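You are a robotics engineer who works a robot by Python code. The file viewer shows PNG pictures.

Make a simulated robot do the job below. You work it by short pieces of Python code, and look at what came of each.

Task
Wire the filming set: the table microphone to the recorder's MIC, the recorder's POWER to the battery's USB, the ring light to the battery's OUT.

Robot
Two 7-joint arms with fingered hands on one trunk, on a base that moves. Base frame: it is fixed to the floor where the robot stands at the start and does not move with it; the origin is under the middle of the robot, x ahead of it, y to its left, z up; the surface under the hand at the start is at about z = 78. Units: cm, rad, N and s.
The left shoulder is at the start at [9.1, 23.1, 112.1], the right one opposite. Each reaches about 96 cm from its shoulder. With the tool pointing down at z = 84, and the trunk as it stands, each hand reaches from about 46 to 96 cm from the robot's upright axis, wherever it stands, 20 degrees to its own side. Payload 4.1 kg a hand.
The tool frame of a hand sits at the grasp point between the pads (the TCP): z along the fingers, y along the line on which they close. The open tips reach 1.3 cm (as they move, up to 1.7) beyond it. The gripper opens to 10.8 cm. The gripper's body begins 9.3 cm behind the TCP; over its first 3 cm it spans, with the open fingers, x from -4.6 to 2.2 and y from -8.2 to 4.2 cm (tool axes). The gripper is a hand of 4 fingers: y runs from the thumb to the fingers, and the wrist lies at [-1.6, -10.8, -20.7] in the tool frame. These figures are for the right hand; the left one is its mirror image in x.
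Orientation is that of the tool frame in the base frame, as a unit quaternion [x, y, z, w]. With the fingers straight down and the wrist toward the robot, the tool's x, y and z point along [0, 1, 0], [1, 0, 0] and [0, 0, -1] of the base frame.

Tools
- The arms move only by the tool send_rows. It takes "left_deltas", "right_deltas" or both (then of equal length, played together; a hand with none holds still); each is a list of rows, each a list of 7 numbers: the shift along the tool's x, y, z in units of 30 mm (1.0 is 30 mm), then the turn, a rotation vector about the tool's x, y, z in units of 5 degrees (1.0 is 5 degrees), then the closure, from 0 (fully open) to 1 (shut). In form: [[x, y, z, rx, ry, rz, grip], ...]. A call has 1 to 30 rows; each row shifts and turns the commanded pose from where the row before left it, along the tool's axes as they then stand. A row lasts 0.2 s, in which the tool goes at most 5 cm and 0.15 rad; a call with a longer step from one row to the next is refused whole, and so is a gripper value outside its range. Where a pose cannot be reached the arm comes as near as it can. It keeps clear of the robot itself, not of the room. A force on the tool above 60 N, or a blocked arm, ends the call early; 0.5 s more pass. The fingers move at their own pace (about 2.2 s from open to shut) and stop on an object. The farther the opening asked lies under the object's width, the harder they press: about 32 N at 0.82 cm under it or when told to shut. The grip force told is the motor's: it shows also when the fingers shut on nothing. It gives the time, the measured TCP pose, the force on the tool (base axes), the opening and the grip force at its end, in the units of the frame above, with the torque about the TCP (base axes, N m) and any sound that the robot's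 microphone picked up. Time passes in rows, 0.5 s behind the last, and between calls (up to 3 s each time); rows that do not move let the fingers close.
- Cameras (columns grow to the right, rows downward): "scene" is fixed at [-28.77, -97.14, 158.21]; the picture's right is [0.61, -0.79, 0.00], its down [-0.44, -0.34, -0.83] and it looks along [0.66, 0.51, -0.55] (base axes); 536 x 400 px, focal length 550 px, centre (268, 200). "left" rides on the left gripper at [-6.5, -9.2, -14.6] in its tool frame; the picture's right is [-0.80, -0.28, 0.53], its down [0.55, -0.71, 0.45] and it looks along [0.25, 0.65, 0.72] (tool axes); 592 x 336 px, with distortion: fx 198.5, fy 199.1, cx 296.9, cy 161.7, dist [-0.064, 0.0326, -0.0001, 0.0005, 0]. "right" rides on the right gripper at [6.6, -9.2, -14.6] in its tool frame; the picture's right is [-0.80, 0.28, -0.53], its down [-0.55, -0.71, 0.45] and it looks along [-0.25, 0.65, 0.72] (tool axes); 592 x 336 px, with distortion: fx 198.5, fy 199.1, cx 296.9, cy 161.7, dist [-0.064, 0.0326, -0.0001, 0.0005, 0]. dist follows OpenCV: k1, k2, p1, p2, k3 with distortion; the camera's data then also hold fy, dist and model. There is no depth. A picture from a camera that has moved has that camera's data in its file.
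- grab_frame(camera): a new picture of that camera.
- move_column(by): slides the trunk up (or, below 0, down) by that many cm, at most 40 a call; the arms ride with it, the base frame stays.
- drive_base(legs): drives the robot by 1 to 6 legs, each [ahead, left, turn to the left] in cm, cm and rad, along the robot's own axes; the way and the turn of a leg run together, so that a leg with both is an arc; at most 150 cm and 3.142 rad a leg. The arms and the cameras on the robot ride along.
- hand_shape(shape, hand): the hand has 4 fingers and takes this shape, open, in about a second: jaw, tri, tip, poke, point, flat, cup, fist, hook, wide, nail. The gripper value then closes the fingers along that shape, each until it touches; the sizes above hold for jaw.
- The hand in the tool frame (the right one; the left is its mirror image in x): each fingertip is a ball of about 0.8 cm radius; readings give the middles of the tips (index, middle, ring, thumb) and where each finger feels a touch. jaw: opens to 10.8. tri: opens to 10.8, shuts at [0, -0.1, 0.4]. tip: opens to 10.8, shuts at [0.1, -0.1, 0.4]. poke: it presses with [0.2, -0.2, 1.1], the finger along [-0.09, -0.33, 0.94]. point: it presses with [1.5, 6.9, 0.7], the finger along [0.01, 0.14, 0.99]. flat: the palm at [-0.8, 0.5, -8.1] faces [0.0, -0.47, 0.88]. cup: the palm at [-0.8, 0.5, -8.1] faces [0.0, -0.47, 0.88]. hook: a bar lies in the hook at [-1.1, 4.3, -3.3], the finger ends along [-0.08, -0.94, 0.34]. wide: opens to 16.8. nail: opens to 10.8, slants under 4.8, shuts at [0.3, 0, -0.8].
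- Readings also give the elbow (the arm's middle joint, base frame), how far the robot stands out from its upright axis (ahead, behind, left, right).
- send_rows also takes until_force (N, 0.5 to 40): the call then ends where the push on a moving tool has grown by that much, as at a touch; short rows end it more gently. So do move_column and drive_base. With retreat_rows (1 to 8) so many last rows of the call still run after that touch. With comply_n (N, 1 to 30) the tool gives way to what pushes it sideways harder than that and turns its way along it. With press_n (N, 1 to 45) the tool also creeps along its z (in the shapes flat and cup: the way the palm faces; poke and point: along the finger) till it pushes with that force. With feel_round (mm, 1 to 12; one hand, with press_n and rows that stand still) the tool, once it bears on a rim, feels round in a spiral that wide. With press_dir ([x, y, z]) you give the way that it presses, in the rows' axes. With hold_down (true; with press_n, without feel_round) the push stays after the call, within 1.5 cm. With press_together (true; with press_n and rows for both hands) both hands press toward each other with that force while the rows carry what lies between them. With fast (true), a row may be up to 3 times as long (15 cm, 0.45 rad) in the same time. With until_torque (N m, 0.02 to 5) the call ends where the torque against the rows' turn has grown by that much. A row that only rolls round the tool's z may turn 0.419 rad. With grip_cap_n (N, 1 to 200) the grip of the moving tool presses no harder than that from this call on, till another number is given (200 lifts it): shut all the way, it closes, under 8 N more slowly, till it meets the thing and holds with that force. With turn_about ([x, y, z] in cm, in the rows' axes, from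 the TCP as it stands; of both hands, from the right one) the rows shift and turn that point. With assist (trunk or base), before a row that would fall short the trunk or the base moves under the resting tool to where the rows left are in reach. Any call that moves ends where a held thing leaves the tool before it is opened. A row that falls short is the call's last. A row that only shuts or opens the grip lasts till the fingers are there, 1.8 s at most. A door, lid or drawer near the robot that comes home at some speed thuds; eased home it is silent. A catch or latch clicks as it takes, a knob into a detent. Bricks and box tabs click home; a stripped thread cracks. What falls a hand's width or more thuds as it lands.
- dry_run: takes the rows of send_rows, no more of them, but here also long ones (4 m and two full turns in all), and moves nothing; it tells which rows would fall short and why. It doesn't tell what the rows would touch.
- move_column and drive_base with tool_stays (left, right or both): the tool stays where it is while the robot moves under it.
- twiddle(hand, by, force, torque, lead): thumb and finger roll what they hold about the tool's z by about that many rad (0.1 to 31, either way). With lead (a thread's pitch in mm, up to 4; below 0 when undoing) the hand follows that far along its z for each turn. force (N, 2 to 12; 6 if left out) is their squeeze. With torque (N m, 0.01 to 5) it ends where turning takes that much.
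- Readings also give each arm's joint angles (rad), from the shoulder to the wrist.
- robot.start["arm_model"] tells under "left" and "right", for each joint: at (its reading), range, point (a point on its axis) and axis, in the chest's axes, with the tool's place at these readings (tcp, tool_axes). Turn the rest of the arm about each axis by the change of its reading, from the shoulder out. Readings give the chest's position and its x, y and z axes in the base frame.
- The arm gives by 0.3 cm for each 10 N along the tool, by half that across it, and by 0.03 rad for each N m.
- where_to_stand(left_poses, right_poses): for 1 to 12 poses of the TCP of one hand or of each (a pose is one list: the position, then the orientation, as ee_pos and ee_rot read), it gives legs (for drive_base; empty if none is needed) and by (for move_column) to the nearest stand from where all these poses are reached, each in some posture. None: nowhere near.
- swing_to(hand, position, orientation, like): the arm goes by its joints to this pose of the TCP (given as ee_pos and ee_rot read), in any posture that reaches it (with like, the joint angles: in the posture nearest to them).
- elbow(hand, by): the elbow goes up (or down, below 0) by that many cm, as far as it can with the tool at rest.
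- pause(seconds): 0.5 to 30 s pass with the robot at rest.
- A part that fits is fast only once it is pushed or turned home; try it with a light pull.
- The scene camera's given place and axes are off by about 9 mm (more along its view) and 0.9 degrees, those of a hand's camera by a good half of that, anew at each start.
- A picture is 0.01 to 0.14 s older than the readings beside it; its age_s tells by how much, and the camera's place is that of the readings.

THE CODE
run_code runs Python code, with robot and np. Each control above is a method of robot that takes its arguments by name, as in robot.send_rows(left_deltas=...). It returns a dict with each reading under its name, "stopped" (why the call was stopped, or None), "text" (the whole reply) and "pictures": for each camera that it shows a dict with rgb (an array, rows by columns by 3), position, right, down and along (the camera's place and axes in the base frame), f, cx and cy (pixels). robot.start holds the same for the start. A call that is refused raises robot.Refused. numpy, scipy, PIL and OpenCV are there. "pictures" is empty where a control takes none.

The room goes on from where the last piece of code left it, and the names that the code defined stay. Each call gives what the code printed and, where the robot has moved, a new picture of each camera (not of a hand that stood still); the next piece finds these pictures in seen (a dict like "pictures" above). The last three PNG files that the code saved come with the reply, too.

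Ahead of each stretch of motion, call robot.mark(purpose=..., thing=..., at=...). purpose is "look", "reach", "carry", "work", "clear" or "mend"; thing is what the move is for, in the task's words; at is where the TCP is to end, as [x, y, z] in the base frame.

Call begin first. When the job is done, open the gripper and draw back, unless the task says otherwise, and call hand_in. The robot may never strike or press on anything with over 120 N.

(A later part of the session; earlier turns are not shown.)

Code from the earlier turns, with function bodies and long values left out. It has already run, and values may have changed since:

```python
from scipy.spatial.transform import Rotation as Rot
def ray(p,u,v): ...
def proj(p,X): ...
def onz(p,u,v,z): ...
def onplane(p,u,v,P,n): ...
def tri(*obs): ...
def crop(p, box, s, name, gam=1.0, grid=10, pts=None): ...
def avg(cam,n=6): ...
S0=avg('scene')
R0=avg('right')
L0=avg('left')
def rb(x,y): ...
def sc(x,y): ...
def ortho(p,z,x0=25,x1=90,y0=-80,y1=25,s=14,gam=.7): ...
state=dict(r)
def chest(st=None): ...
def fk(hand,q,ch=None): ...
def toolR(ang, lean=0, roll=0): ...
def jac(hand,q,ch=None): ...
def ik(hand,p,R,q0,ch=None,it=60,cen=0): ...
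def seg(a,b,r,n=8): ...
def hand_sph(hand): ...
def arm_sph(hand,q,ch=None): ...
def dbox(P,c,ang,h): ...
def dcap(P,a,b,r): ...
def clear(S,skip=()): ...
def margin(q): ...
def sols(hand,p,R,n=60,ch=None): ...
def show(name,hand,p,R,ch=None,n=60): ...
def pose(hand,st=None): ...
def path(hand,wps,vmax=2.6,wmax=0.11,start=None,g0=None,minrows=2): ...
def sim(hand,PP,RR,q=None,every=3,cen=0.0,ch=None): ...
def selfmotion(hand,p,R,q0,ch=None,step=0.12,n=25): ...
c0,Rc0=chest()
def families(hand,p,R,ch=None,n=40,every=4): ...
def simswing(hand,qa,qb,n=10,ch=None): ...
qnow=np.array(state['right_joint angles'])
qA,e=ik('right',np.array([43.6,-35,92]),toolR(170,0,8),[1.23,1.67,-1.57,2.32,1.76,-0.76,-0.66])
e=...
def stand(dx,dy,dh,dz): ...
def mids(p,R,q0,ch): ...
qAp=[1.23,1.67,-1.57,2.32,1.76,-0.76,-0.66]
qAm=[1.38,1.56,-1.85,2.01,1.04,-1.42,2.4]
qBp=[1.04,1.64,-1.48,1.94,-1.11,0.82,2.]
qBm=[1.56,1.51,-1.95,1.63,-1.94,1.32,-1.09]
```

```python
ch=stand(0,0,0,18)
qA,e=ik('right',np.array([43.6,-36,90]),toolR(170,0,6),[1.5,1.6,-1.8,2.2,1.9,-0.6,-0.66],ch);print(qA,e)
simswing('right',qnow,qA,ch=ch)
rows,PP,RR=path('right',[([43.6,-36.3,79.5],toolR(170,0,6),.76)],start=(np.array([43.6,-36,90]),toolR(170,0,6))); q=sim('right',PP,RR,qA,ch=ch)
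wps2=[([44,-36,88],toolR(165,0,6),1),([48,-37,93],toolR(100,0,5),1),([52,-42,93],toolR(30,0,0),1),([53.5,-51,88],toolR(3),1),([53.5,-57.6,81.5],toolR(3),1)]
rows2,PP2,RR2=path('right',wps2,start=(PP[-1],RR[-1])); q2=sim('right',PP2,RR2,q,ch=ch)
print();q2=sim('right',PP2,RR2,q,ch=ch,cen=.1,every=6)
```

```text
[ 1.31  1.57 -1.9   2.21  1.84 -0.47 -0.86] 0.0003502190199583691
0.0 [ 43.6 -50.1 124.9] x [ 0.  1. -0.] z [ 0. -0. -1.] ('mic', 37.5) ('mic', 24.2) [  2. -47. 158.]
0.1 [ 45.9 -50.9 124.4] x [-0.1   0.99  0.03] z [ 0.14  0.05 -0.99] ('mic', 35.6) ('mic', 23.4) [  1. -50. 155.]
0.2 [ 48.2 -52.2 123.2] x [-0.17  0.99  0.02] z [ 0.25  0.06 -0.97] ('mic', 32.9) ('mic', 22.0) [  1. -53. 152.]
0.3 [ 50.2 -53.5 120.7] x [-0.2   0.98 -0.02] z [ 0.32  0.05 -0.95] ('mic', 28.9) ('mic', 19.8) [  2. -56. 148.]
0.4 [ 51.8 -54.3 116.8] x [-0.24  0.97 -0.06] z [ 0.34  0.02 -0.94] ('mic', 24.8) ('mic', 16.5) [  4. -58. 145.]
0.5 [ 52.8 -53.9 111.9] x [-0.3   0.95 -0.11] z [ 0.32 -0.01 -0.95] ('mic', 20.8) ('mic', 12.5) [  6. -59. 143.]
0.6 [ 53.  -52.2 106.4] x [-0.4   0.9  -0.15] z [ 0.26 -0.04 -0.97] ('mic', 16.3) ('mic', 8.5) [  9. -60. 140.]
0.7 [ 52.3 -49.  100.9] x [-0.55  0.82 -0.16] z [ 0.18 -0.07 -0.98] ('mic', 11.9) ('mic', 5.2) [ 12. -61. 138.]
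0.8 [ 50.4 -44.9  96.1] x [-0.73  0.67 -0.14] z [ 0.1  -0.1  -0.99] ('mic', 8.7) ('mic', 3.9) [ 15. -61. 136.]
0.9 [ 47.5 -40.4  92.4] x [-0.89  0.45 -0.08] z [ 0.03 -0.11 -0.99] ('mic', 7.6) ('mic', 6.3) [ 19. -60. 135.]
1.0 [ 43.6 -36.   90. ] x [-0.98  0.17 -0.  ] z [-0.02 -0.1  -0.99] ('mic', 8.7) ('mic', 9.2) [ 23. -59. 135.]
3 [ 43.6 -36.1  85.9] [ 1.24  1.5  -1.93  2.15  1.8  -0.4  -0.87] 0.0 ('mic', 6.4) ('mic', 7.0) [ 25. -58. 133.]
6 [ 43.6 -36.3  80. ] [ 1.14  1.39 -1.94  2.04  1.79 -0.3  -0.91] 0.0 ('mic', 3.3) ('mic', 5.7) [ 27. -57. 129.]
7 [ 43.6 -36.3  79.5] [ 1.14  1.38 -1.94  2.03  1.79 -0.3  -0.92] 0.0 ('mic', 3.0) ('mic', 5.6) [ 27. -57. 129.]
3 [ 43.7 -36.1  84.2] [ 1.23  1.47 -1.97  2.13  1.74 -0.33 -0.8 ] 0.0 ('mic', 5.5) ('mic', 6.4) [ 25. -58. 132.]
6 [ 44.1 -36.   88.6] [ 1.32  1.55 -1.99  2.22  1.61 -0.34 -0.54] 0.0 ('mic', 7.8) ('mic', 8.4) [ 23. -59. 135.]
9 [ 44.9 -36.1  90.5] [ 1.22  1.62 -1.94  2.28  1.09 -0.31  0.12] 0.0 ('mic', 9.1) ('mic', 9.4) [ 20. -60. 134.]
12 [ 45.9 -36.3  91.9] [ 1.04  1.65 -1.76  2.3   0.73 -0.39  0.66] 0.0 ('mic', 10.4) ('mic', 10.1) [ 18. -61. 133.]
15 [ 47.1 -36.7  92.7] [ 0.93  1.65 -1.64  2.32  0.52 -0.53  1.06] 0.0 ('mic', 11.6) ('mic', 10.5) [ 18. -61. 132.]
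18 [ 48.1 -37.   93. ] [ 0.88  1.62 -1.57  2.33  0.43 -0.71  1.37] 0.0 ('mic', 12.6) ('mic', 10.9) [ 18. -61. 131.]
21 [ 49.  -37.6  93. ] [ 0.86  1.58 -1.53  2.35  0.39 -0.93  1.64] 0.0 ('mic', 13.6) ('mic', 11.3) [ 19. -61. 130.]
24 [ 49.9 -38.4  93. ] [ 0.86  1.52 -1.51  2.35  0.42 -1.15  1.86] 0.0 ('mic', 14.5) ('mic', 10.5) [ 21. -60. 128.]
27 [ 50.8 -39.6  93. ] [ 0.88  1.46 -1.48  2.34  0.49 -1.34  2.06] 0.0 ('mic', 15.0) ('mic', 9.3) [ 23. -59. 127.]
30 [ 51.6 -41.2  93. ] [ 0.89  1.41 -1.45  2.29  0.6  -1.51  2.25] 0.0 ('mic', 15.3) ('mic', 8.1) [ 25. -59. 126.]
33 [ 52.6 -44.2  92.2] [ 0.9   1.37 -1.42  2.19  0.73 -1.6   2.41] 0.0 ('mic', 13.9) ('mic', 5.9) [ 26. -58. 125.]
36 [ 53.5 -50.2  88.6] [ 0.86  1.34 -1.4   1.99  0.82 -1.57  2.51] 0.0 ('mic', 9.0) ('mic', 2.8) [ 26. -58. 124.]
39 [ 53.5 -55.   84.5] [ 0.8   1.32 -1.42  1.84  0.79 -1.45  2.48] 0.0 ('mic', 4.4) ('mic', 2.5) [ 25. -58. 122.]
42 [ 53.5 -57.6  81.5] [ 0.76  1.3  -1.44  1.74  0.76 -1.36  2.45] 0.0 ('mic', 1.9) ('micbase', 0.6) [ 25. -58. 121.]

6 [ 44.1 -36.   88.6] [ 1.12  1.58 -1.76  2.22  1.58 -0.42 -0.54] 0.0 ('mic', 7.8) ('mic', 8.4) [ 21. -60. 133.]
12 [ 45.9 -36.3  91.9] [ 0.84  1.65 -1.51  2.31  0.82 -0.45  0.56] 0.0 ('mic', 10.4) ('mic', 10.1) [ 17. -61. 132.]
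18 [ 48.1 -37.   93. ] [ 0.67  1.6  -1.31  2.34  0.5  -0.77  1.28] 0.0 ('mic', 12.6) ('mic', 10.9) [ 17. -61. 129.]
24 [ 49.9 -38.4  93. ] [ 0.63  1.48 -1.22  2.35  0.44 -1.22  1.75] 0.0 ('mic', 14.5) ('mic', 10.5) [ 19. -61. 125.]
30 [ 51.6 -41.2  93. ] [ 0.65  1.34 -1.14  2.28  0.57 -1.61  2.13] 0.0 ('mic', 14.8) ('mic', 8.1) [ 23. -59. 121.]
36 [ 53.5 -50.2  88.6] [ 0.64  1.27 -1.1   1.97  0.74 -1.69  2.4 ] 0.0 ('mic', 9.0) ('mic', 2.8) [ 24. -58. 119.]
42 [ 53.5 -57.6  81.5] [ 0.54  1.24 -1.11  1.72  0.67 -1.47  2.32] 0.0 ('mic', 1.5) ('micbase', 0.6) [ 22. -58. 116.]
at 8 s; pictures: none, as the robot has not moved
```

```python
import pickle
V={'S0':S0,'R0':R0,'L0':L0}
VP={'R0':('right',)+pose('right',robot.start),'L0':('left',)+pose('left',robot.start)}
def upd(r,hands=('right',),verbose=True):
    state.update({k:v for k,v in r.items() if k not in('pictures',)})
    if verbose:
        print('t',r.get('time'),'stopped:',r.get('stopped'))
        for h in hands:
            p,R=pose(h); hd=np.degrees(np.arctan2(R[1,0],R[0,0]))
            print(h,'pos',p,'head %.1f'%hd,'x',R[:,0],'z',R[:,2],'F',r[h+'_contact_force'],'T',r[h+'_torque'],'w',r[h+'_width'],'ff',r[h+'_finger_force'])
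            A,H=arm_sph(h,state[h+'_joint angles']); print('   q',np.array(state[h+'_joint angles']),clear(A),clear(H,('table',)),'elbow',r[h+'_elbow'],'tips',r[h+'_fingertips'][0],r[h+'_fingertips'][3])
        known=('time','_ee_pos','_ee_rot','_contact_force','_torque','_width','_finger_force','_shape','_fingertips','_joint angles','_elbow','trunk travel','robot x','stands out','chest')
        for l in r['text'].split('\n'):
            if not any(k in l.split(':')[0] for k in known): print('   |',l)
    return r
def snap(name,cam,n=5):
    fs=[robot.grab_frame(camera=cam)['pictures'][cam] for _ in range(n)]
    p=dict(fs[-1]); p['rgb']=np.mean([f['rgb'] for f in fs],0).round().astype(np.uint8); V[name]=p
    if cam!='scene': VP[name]=(cam,)+pose(cam)
    return p
def quat(R): return list(map(float,Rot.from_matrix(R).as_quat()))
robot.mark(purpose='reach',thing='microphone cable plug',at=[43.6,-36.3,79.3])
r=upd(robot.move_column(by=18),('right','left'))
snap('S1','scene',2);snap('R1','right');snap('L1','left')
tgt=np.array([43.5,-34,98]);Rt=toolR(165,0,6)
qA,e=ik('right',tgt,Rt,[1.5,1.6,-1.9,2.2,1.8,-0.6,-0.7]);print(qA,e)
simswing('right',state['right_joint angles'],qA)
```

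```text
t 11.6 stopped: None
right pos [ 44.14 -50.45 124.61] head 90.0 x [0. 1. 0.] z [-0.  0. -1.] F [-1.0, -0.2, -0.3] T [-0.01, 0.02, 0.04] w 9.99 ff 0.0
   q [ 0.36  2.57 -0.84  2.03 -0.35  0.46  2.57] ('wall', 37.4) ('mic', 24.1) elbow [1.61, -46.82, 157.46] tips [-0.02, 6.16, 0.28] [-0.76, -6.09, 0.18]
left pos [ 64.61  -9.38 124.06] head 90.0 x [0. 1. 0.] z [-0.  0. -1.] F [0.4, 0.3, 0.2] T [-0.03, 0.03, -0.02] w 10.76 ff 0.1
   q [ 1.9   0.53 -1.31  1.35 -1.81  1.46 -1.9 ] ('wall', 25.4) ('ring', 17.4) elbow [44.46, 24.76, 143.86] tips [-0.84, 6.12, 0.37] [0.71, -6.13, 0.27]
[ 1.5   1.68 -1.91  2.35  1.81 -0.57 -0.62] 0.0009606053210700546
0.0 [ 43.7 -50.2 124.9] x [0. 1. 0.] z [-0.  0. -1.] ('wall', 37.4) ('mic', 24.1) [  2. -47. 158.]
0.1 [ 46.  -50.4 125.1] x [-0.09  0.99  0.04] z [ 0.15  0.05 -0.99] ('mic', 36.2) ('mic', 24.2) [  1. -50. 155.]
0.2 [ 48.2 -51.1 124.7] x [-0.15  0.99  0.03] z [ 0.28  0.08 -0.96] ('mic', 33.9) ('mic', 23.7) [  0. -53. 152.]
0.3 [ 50.2 -52.  123.2] x [-0.18  0.98  0.01] z [ 0.36  0.07 -0.93] ('mic', 30.5) ('mic', 22.3) [  1. -55. 149.]
0.4 [ 51.8 -52.4 120.4] x [-0.2   0.98 -0.03] z [ 0.38  0.05 -0.92] ('mic', 27.1) ('mic', 19.9) [  2. -57. 146.]
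0.5 [ 52.9 -51.8 116.4] x [-0.25  0.97 -0.07] z [ 0.36  0.02 -0.93] ('mic', 24.0) ('mic', 16.6) [  4. -59. 144.]
0.6 [ 53.2 -49.8 111.8] x [-0.34  0.93 -0.11] z [ 0.3  -0.   -0.95] ('mic', 21.0) ('mic', 13.2) [  6. -60. 141.]
0.7 [ 52.5 -46.5 107.2] x [-0.49  0.86 -0.13] z [ 0.21 -0.03 -0.98] ('mic', 17.7) ('mic', 10.8) [  9. -60. 140.]
0.8 [ 50.7 -42.4 103.1] x [-0.67  0.74 -0.12] z [ 0.12 -0.06 -0.99] ('mic', 15.6) ('mic', 9.9) [ 13. -60. 139.]
0.9 [ 47.6 -38.  100. ] x [-0.84  0.53 -0.08] z [ 0.04 -0.08 -1.  ] ('mic', 14.9) ('mic', 10.8) [ 16. -60. 138.]
1.0 [ 43.5 -34.   98. ] x [-0.97  0.26  0.  ] z [-0.03 -0.1  -0.99] ('mic', 15.7) ('mic', 13.4) [ 19. -59. 139.]
at 18 s; pictures: scene, right, left
```

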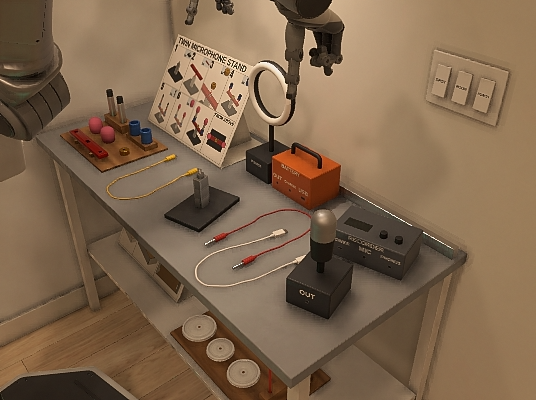

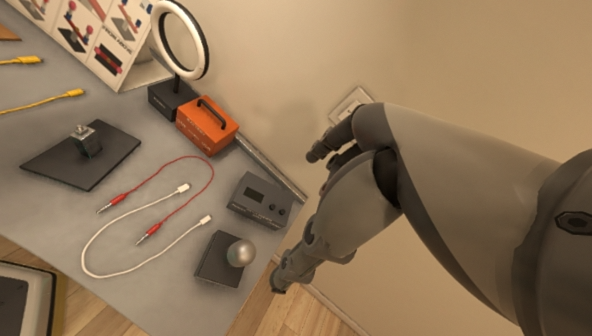

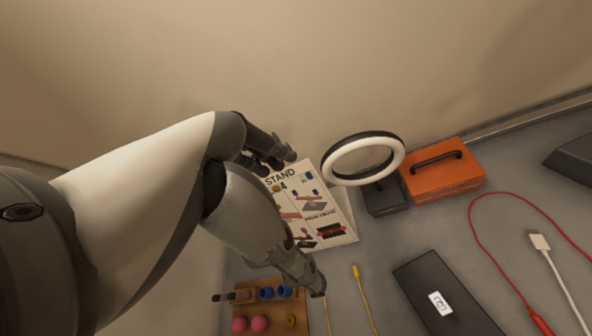

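```python
r=upd(robot.swing_to(hand='right',position=list(map(float,tgt)),orientation=quat(Rt),like=list(map(float,qA))))
snap('R2','right');snap('S2','scene',2)
crop(V['R2'],(0,0,592,336),3,'a.png',.7,grid=20)
ortho(V['R2'],79.2,30,62,-52,-18,40).save('b.png')
```

```text
t 23.9 stopped: None
right pos [ 43.55 -33.92  97.98] head 164.9 x [-0.97  0.26 -0.  ] z [-0.03 -0.1  -0.99] F [0.5, 0.0, -0.6] T [0.01, -0.05, -0.01] w 9.98 ff 0.1
   q [ 1.38  1.7  -1.77  2.37  1.76 -0.59 -0.59] ('mic', 16.0) ('mic', 13.6) elbow [18.18, -59.78, 137.89] tips [-0.02, 6.16, 0.28] [-0.76, -6.09, 0.18]
at 28 s; pictures: scene, right, a.png, b.png
```

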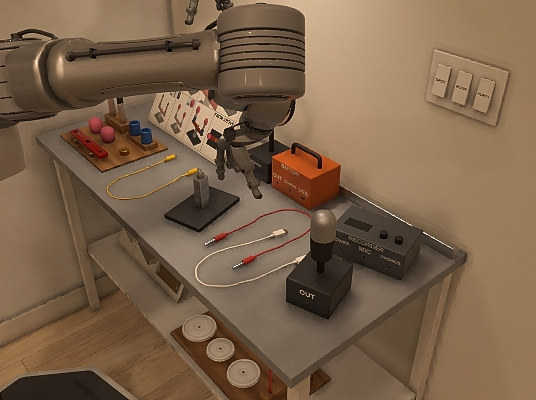

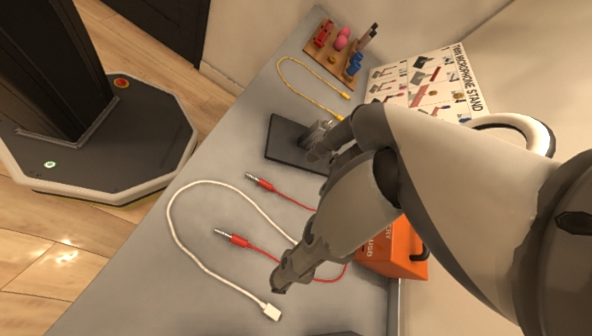

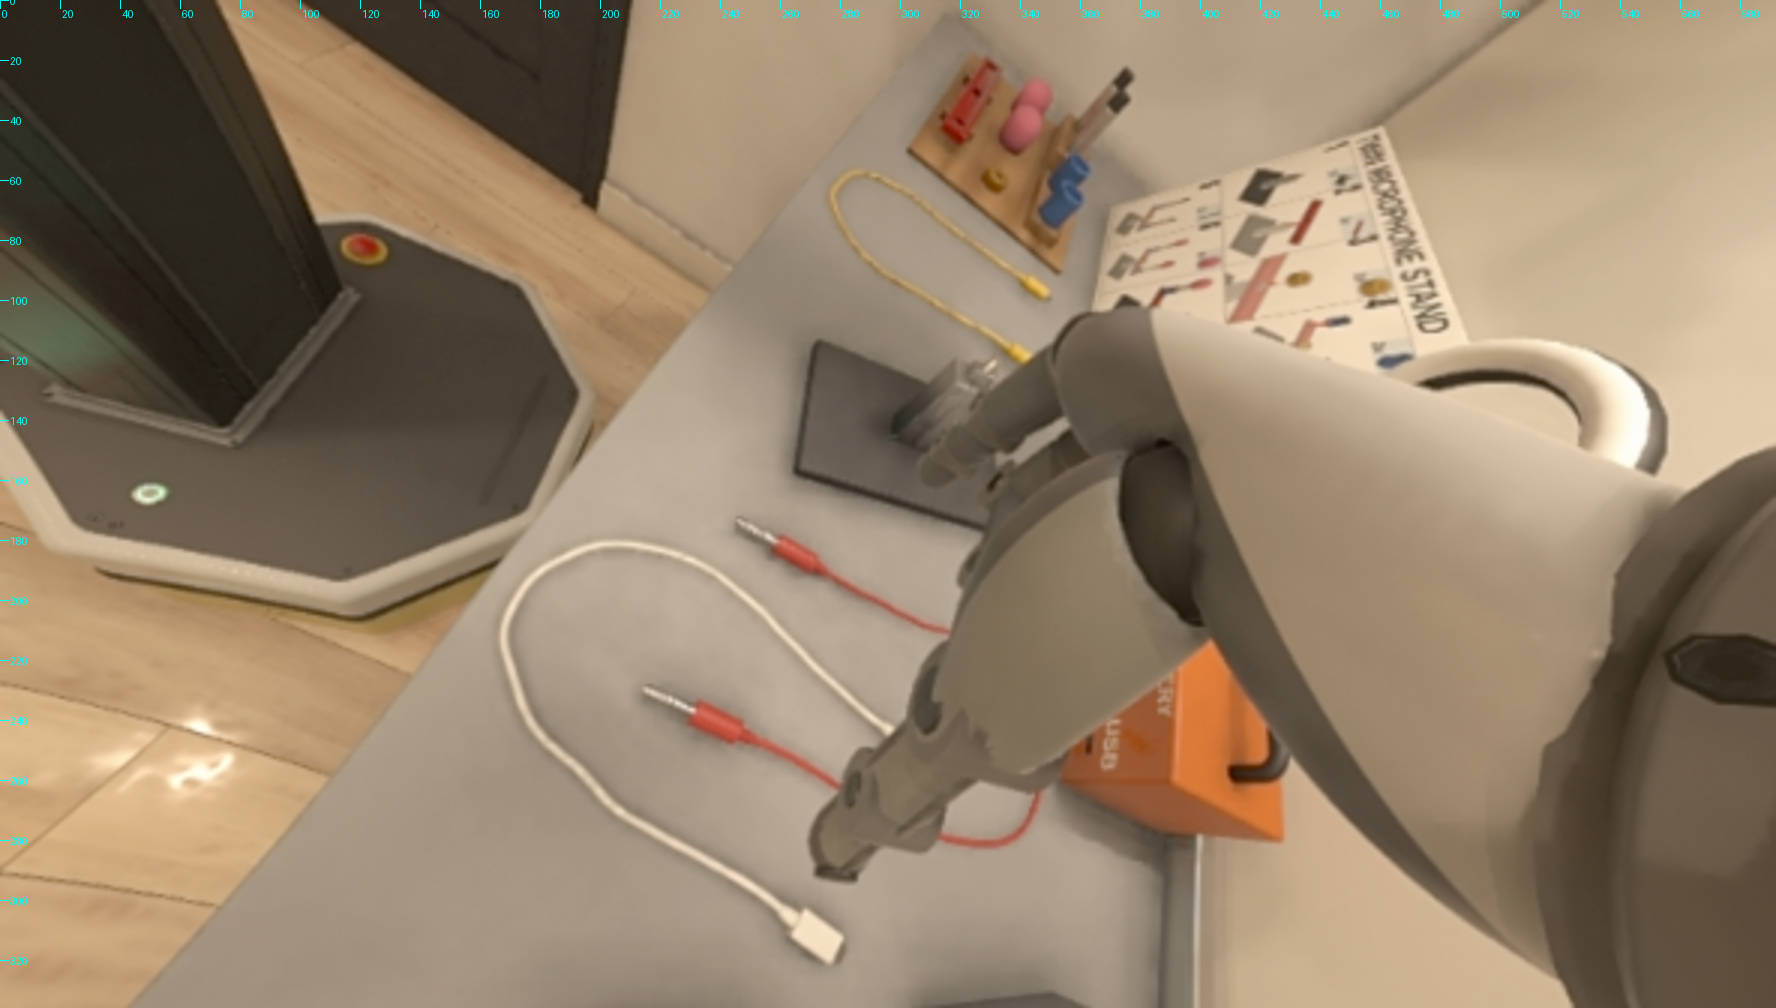

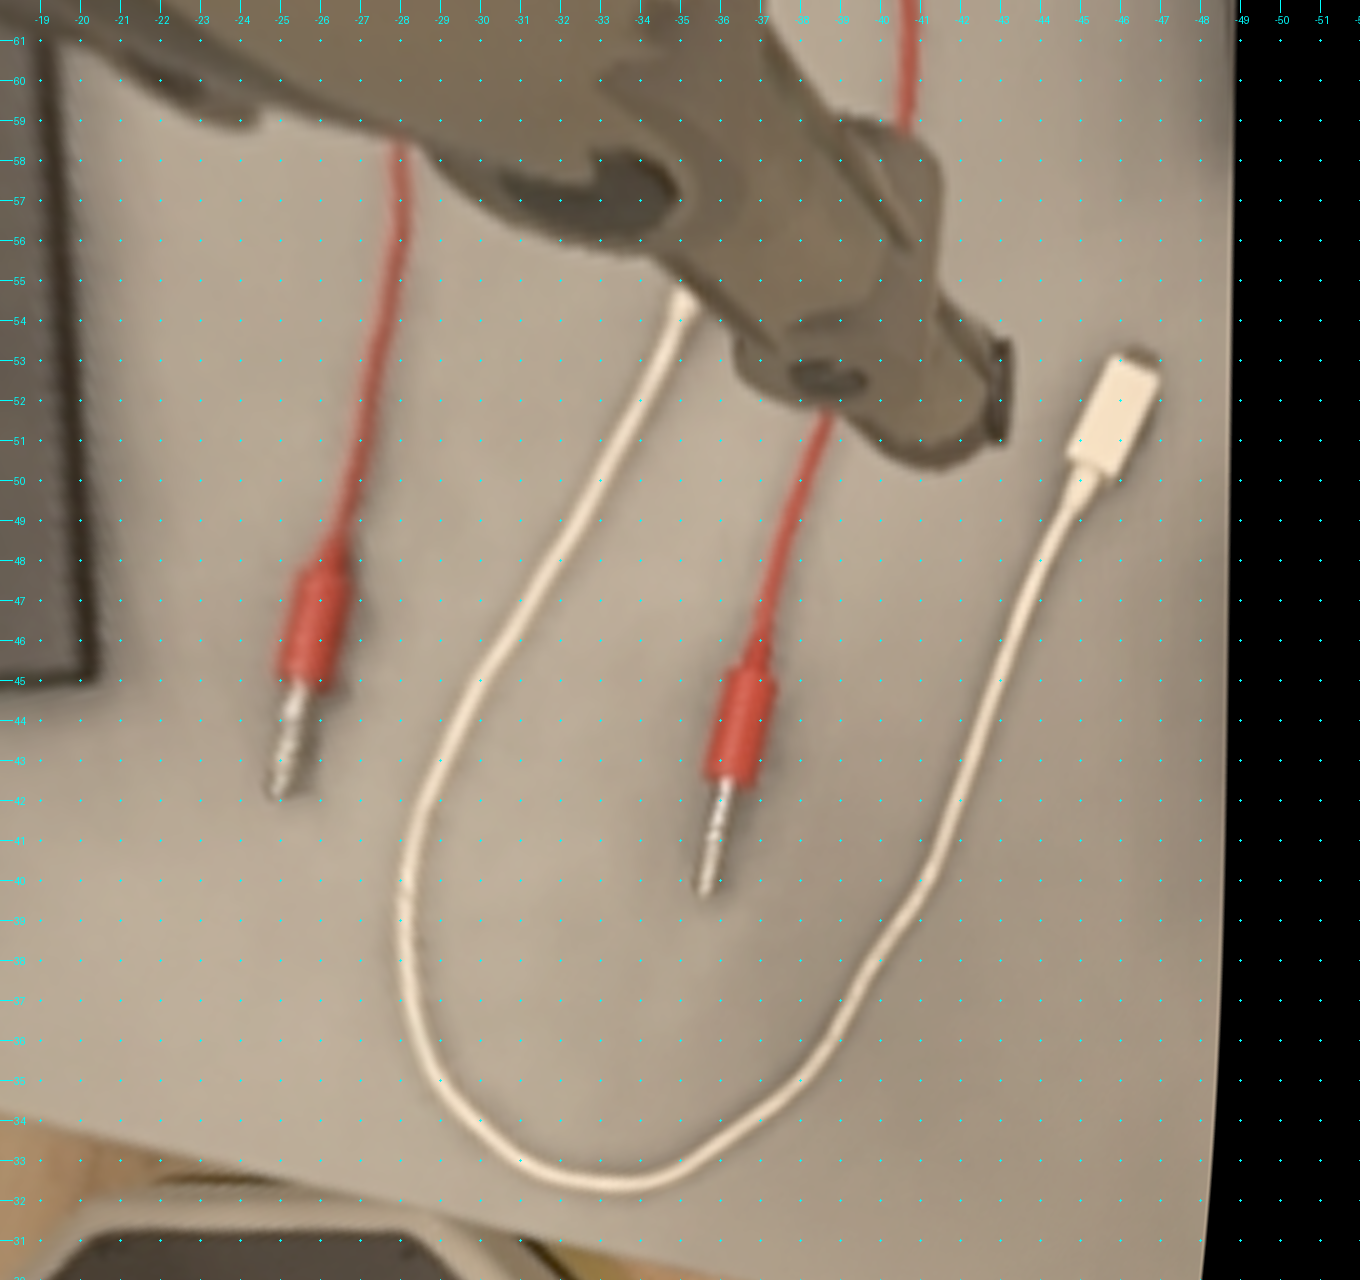

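```python
crop(V['R1'],(0,40,310,300),5,'a.png',.6)
crop(V['R2'],(200,30,440,336),5,'b.png',.6)
crop(V['L1'],(290,120,592,336),5,'c.png',.6)
```

```text
at 28 s; pictures: a.png, b.png, c.png
```

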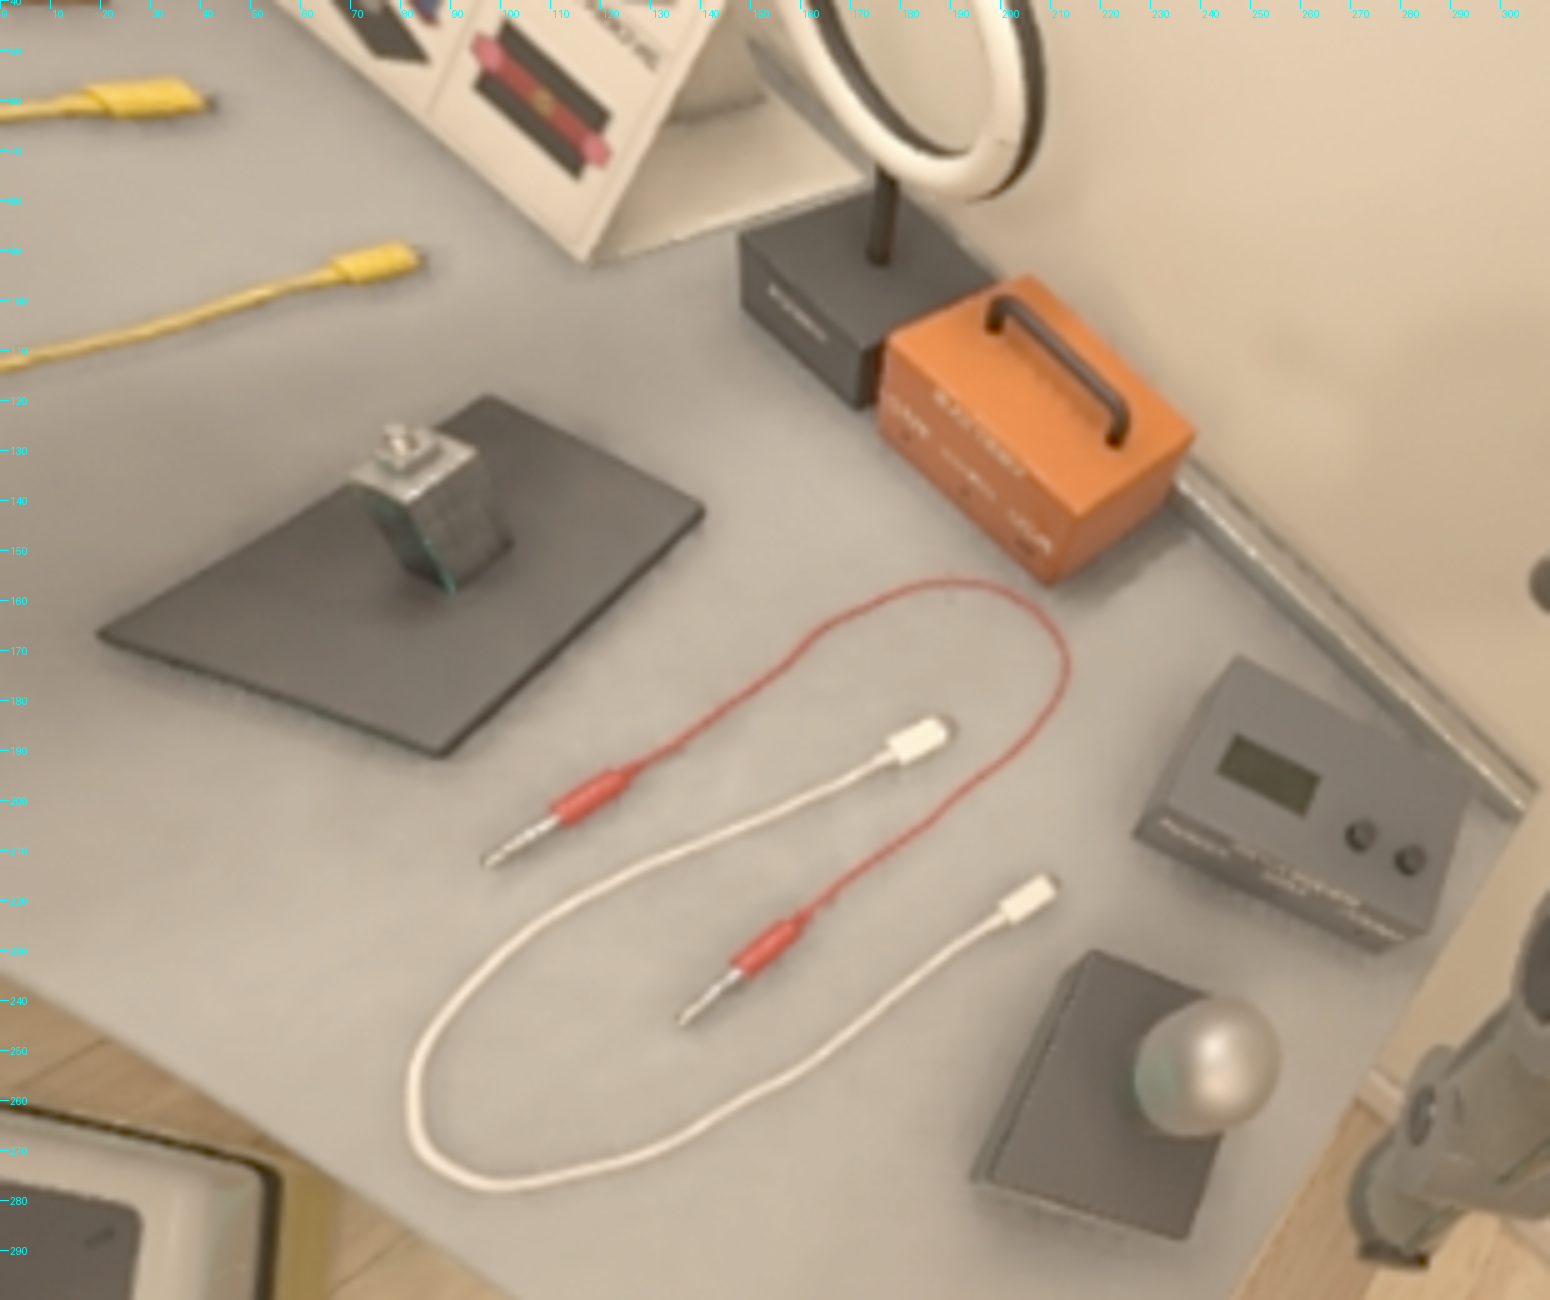

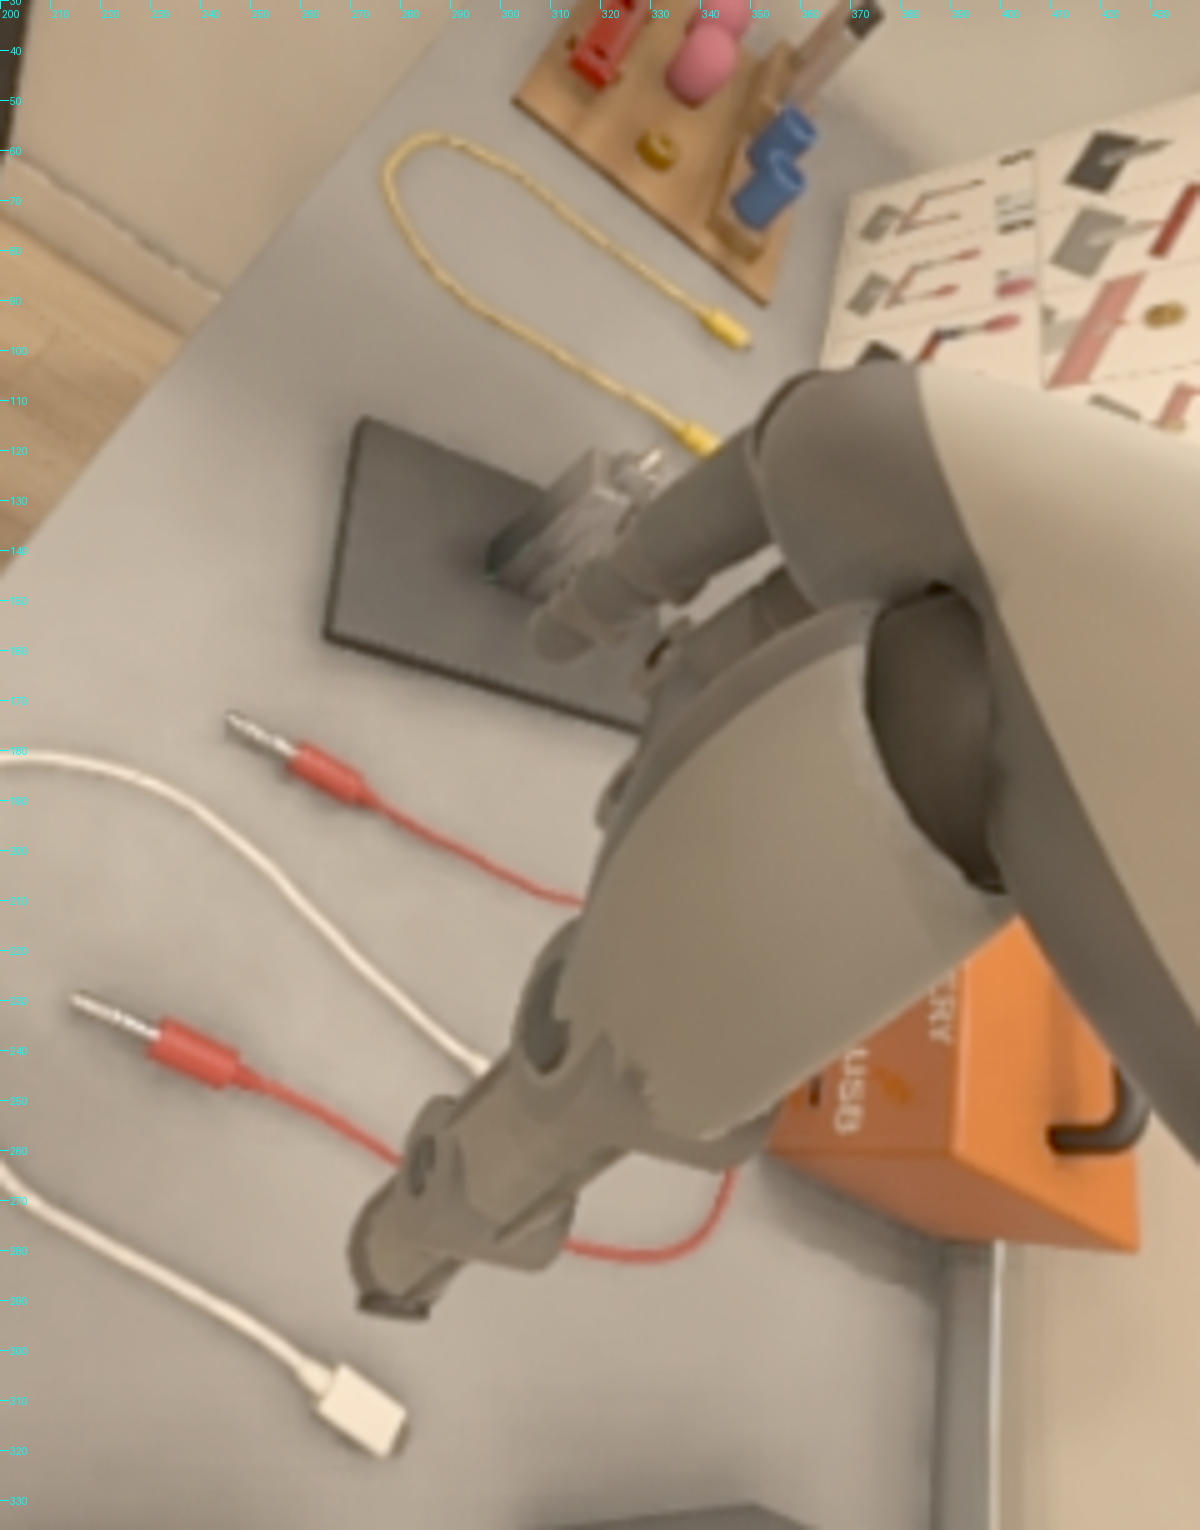

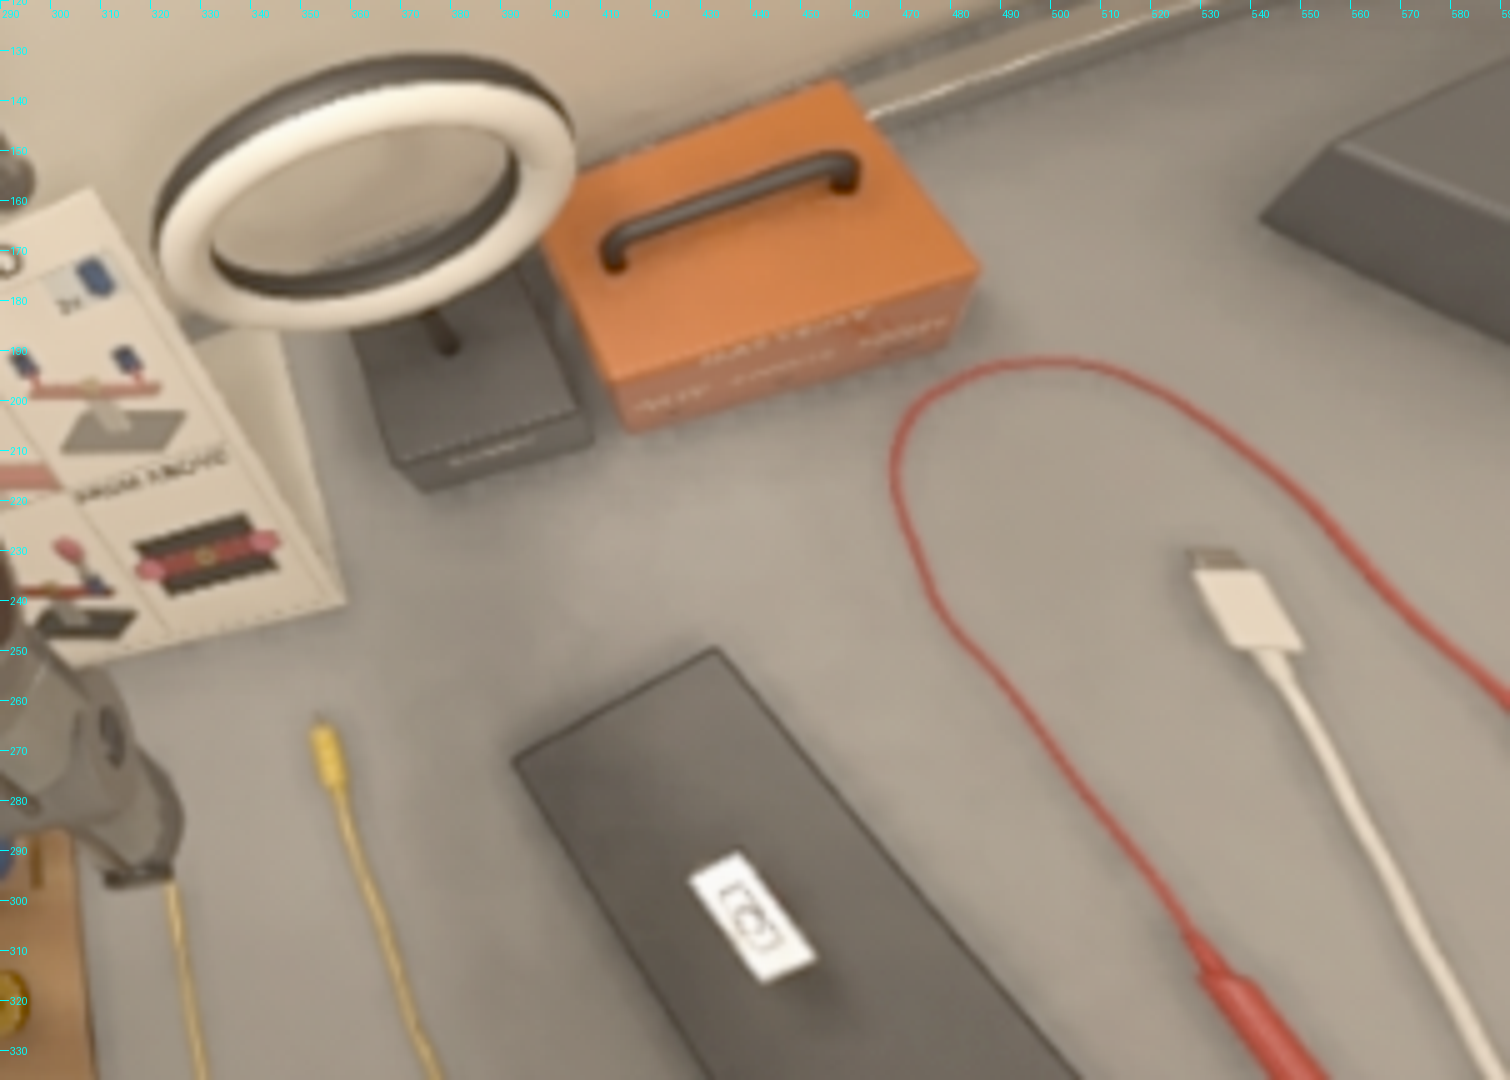

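```python
crop(V['S1'],(230,125,350,215),13,'d.png',.55)
crop(V['S1'],(155,185,315,290),10,'e.png',.7)
crop(V['S1'],(320,195,430,290),13,'f.png',.5)
```

```text
at 28 s; pictures: d.png, e.png, f.png
```

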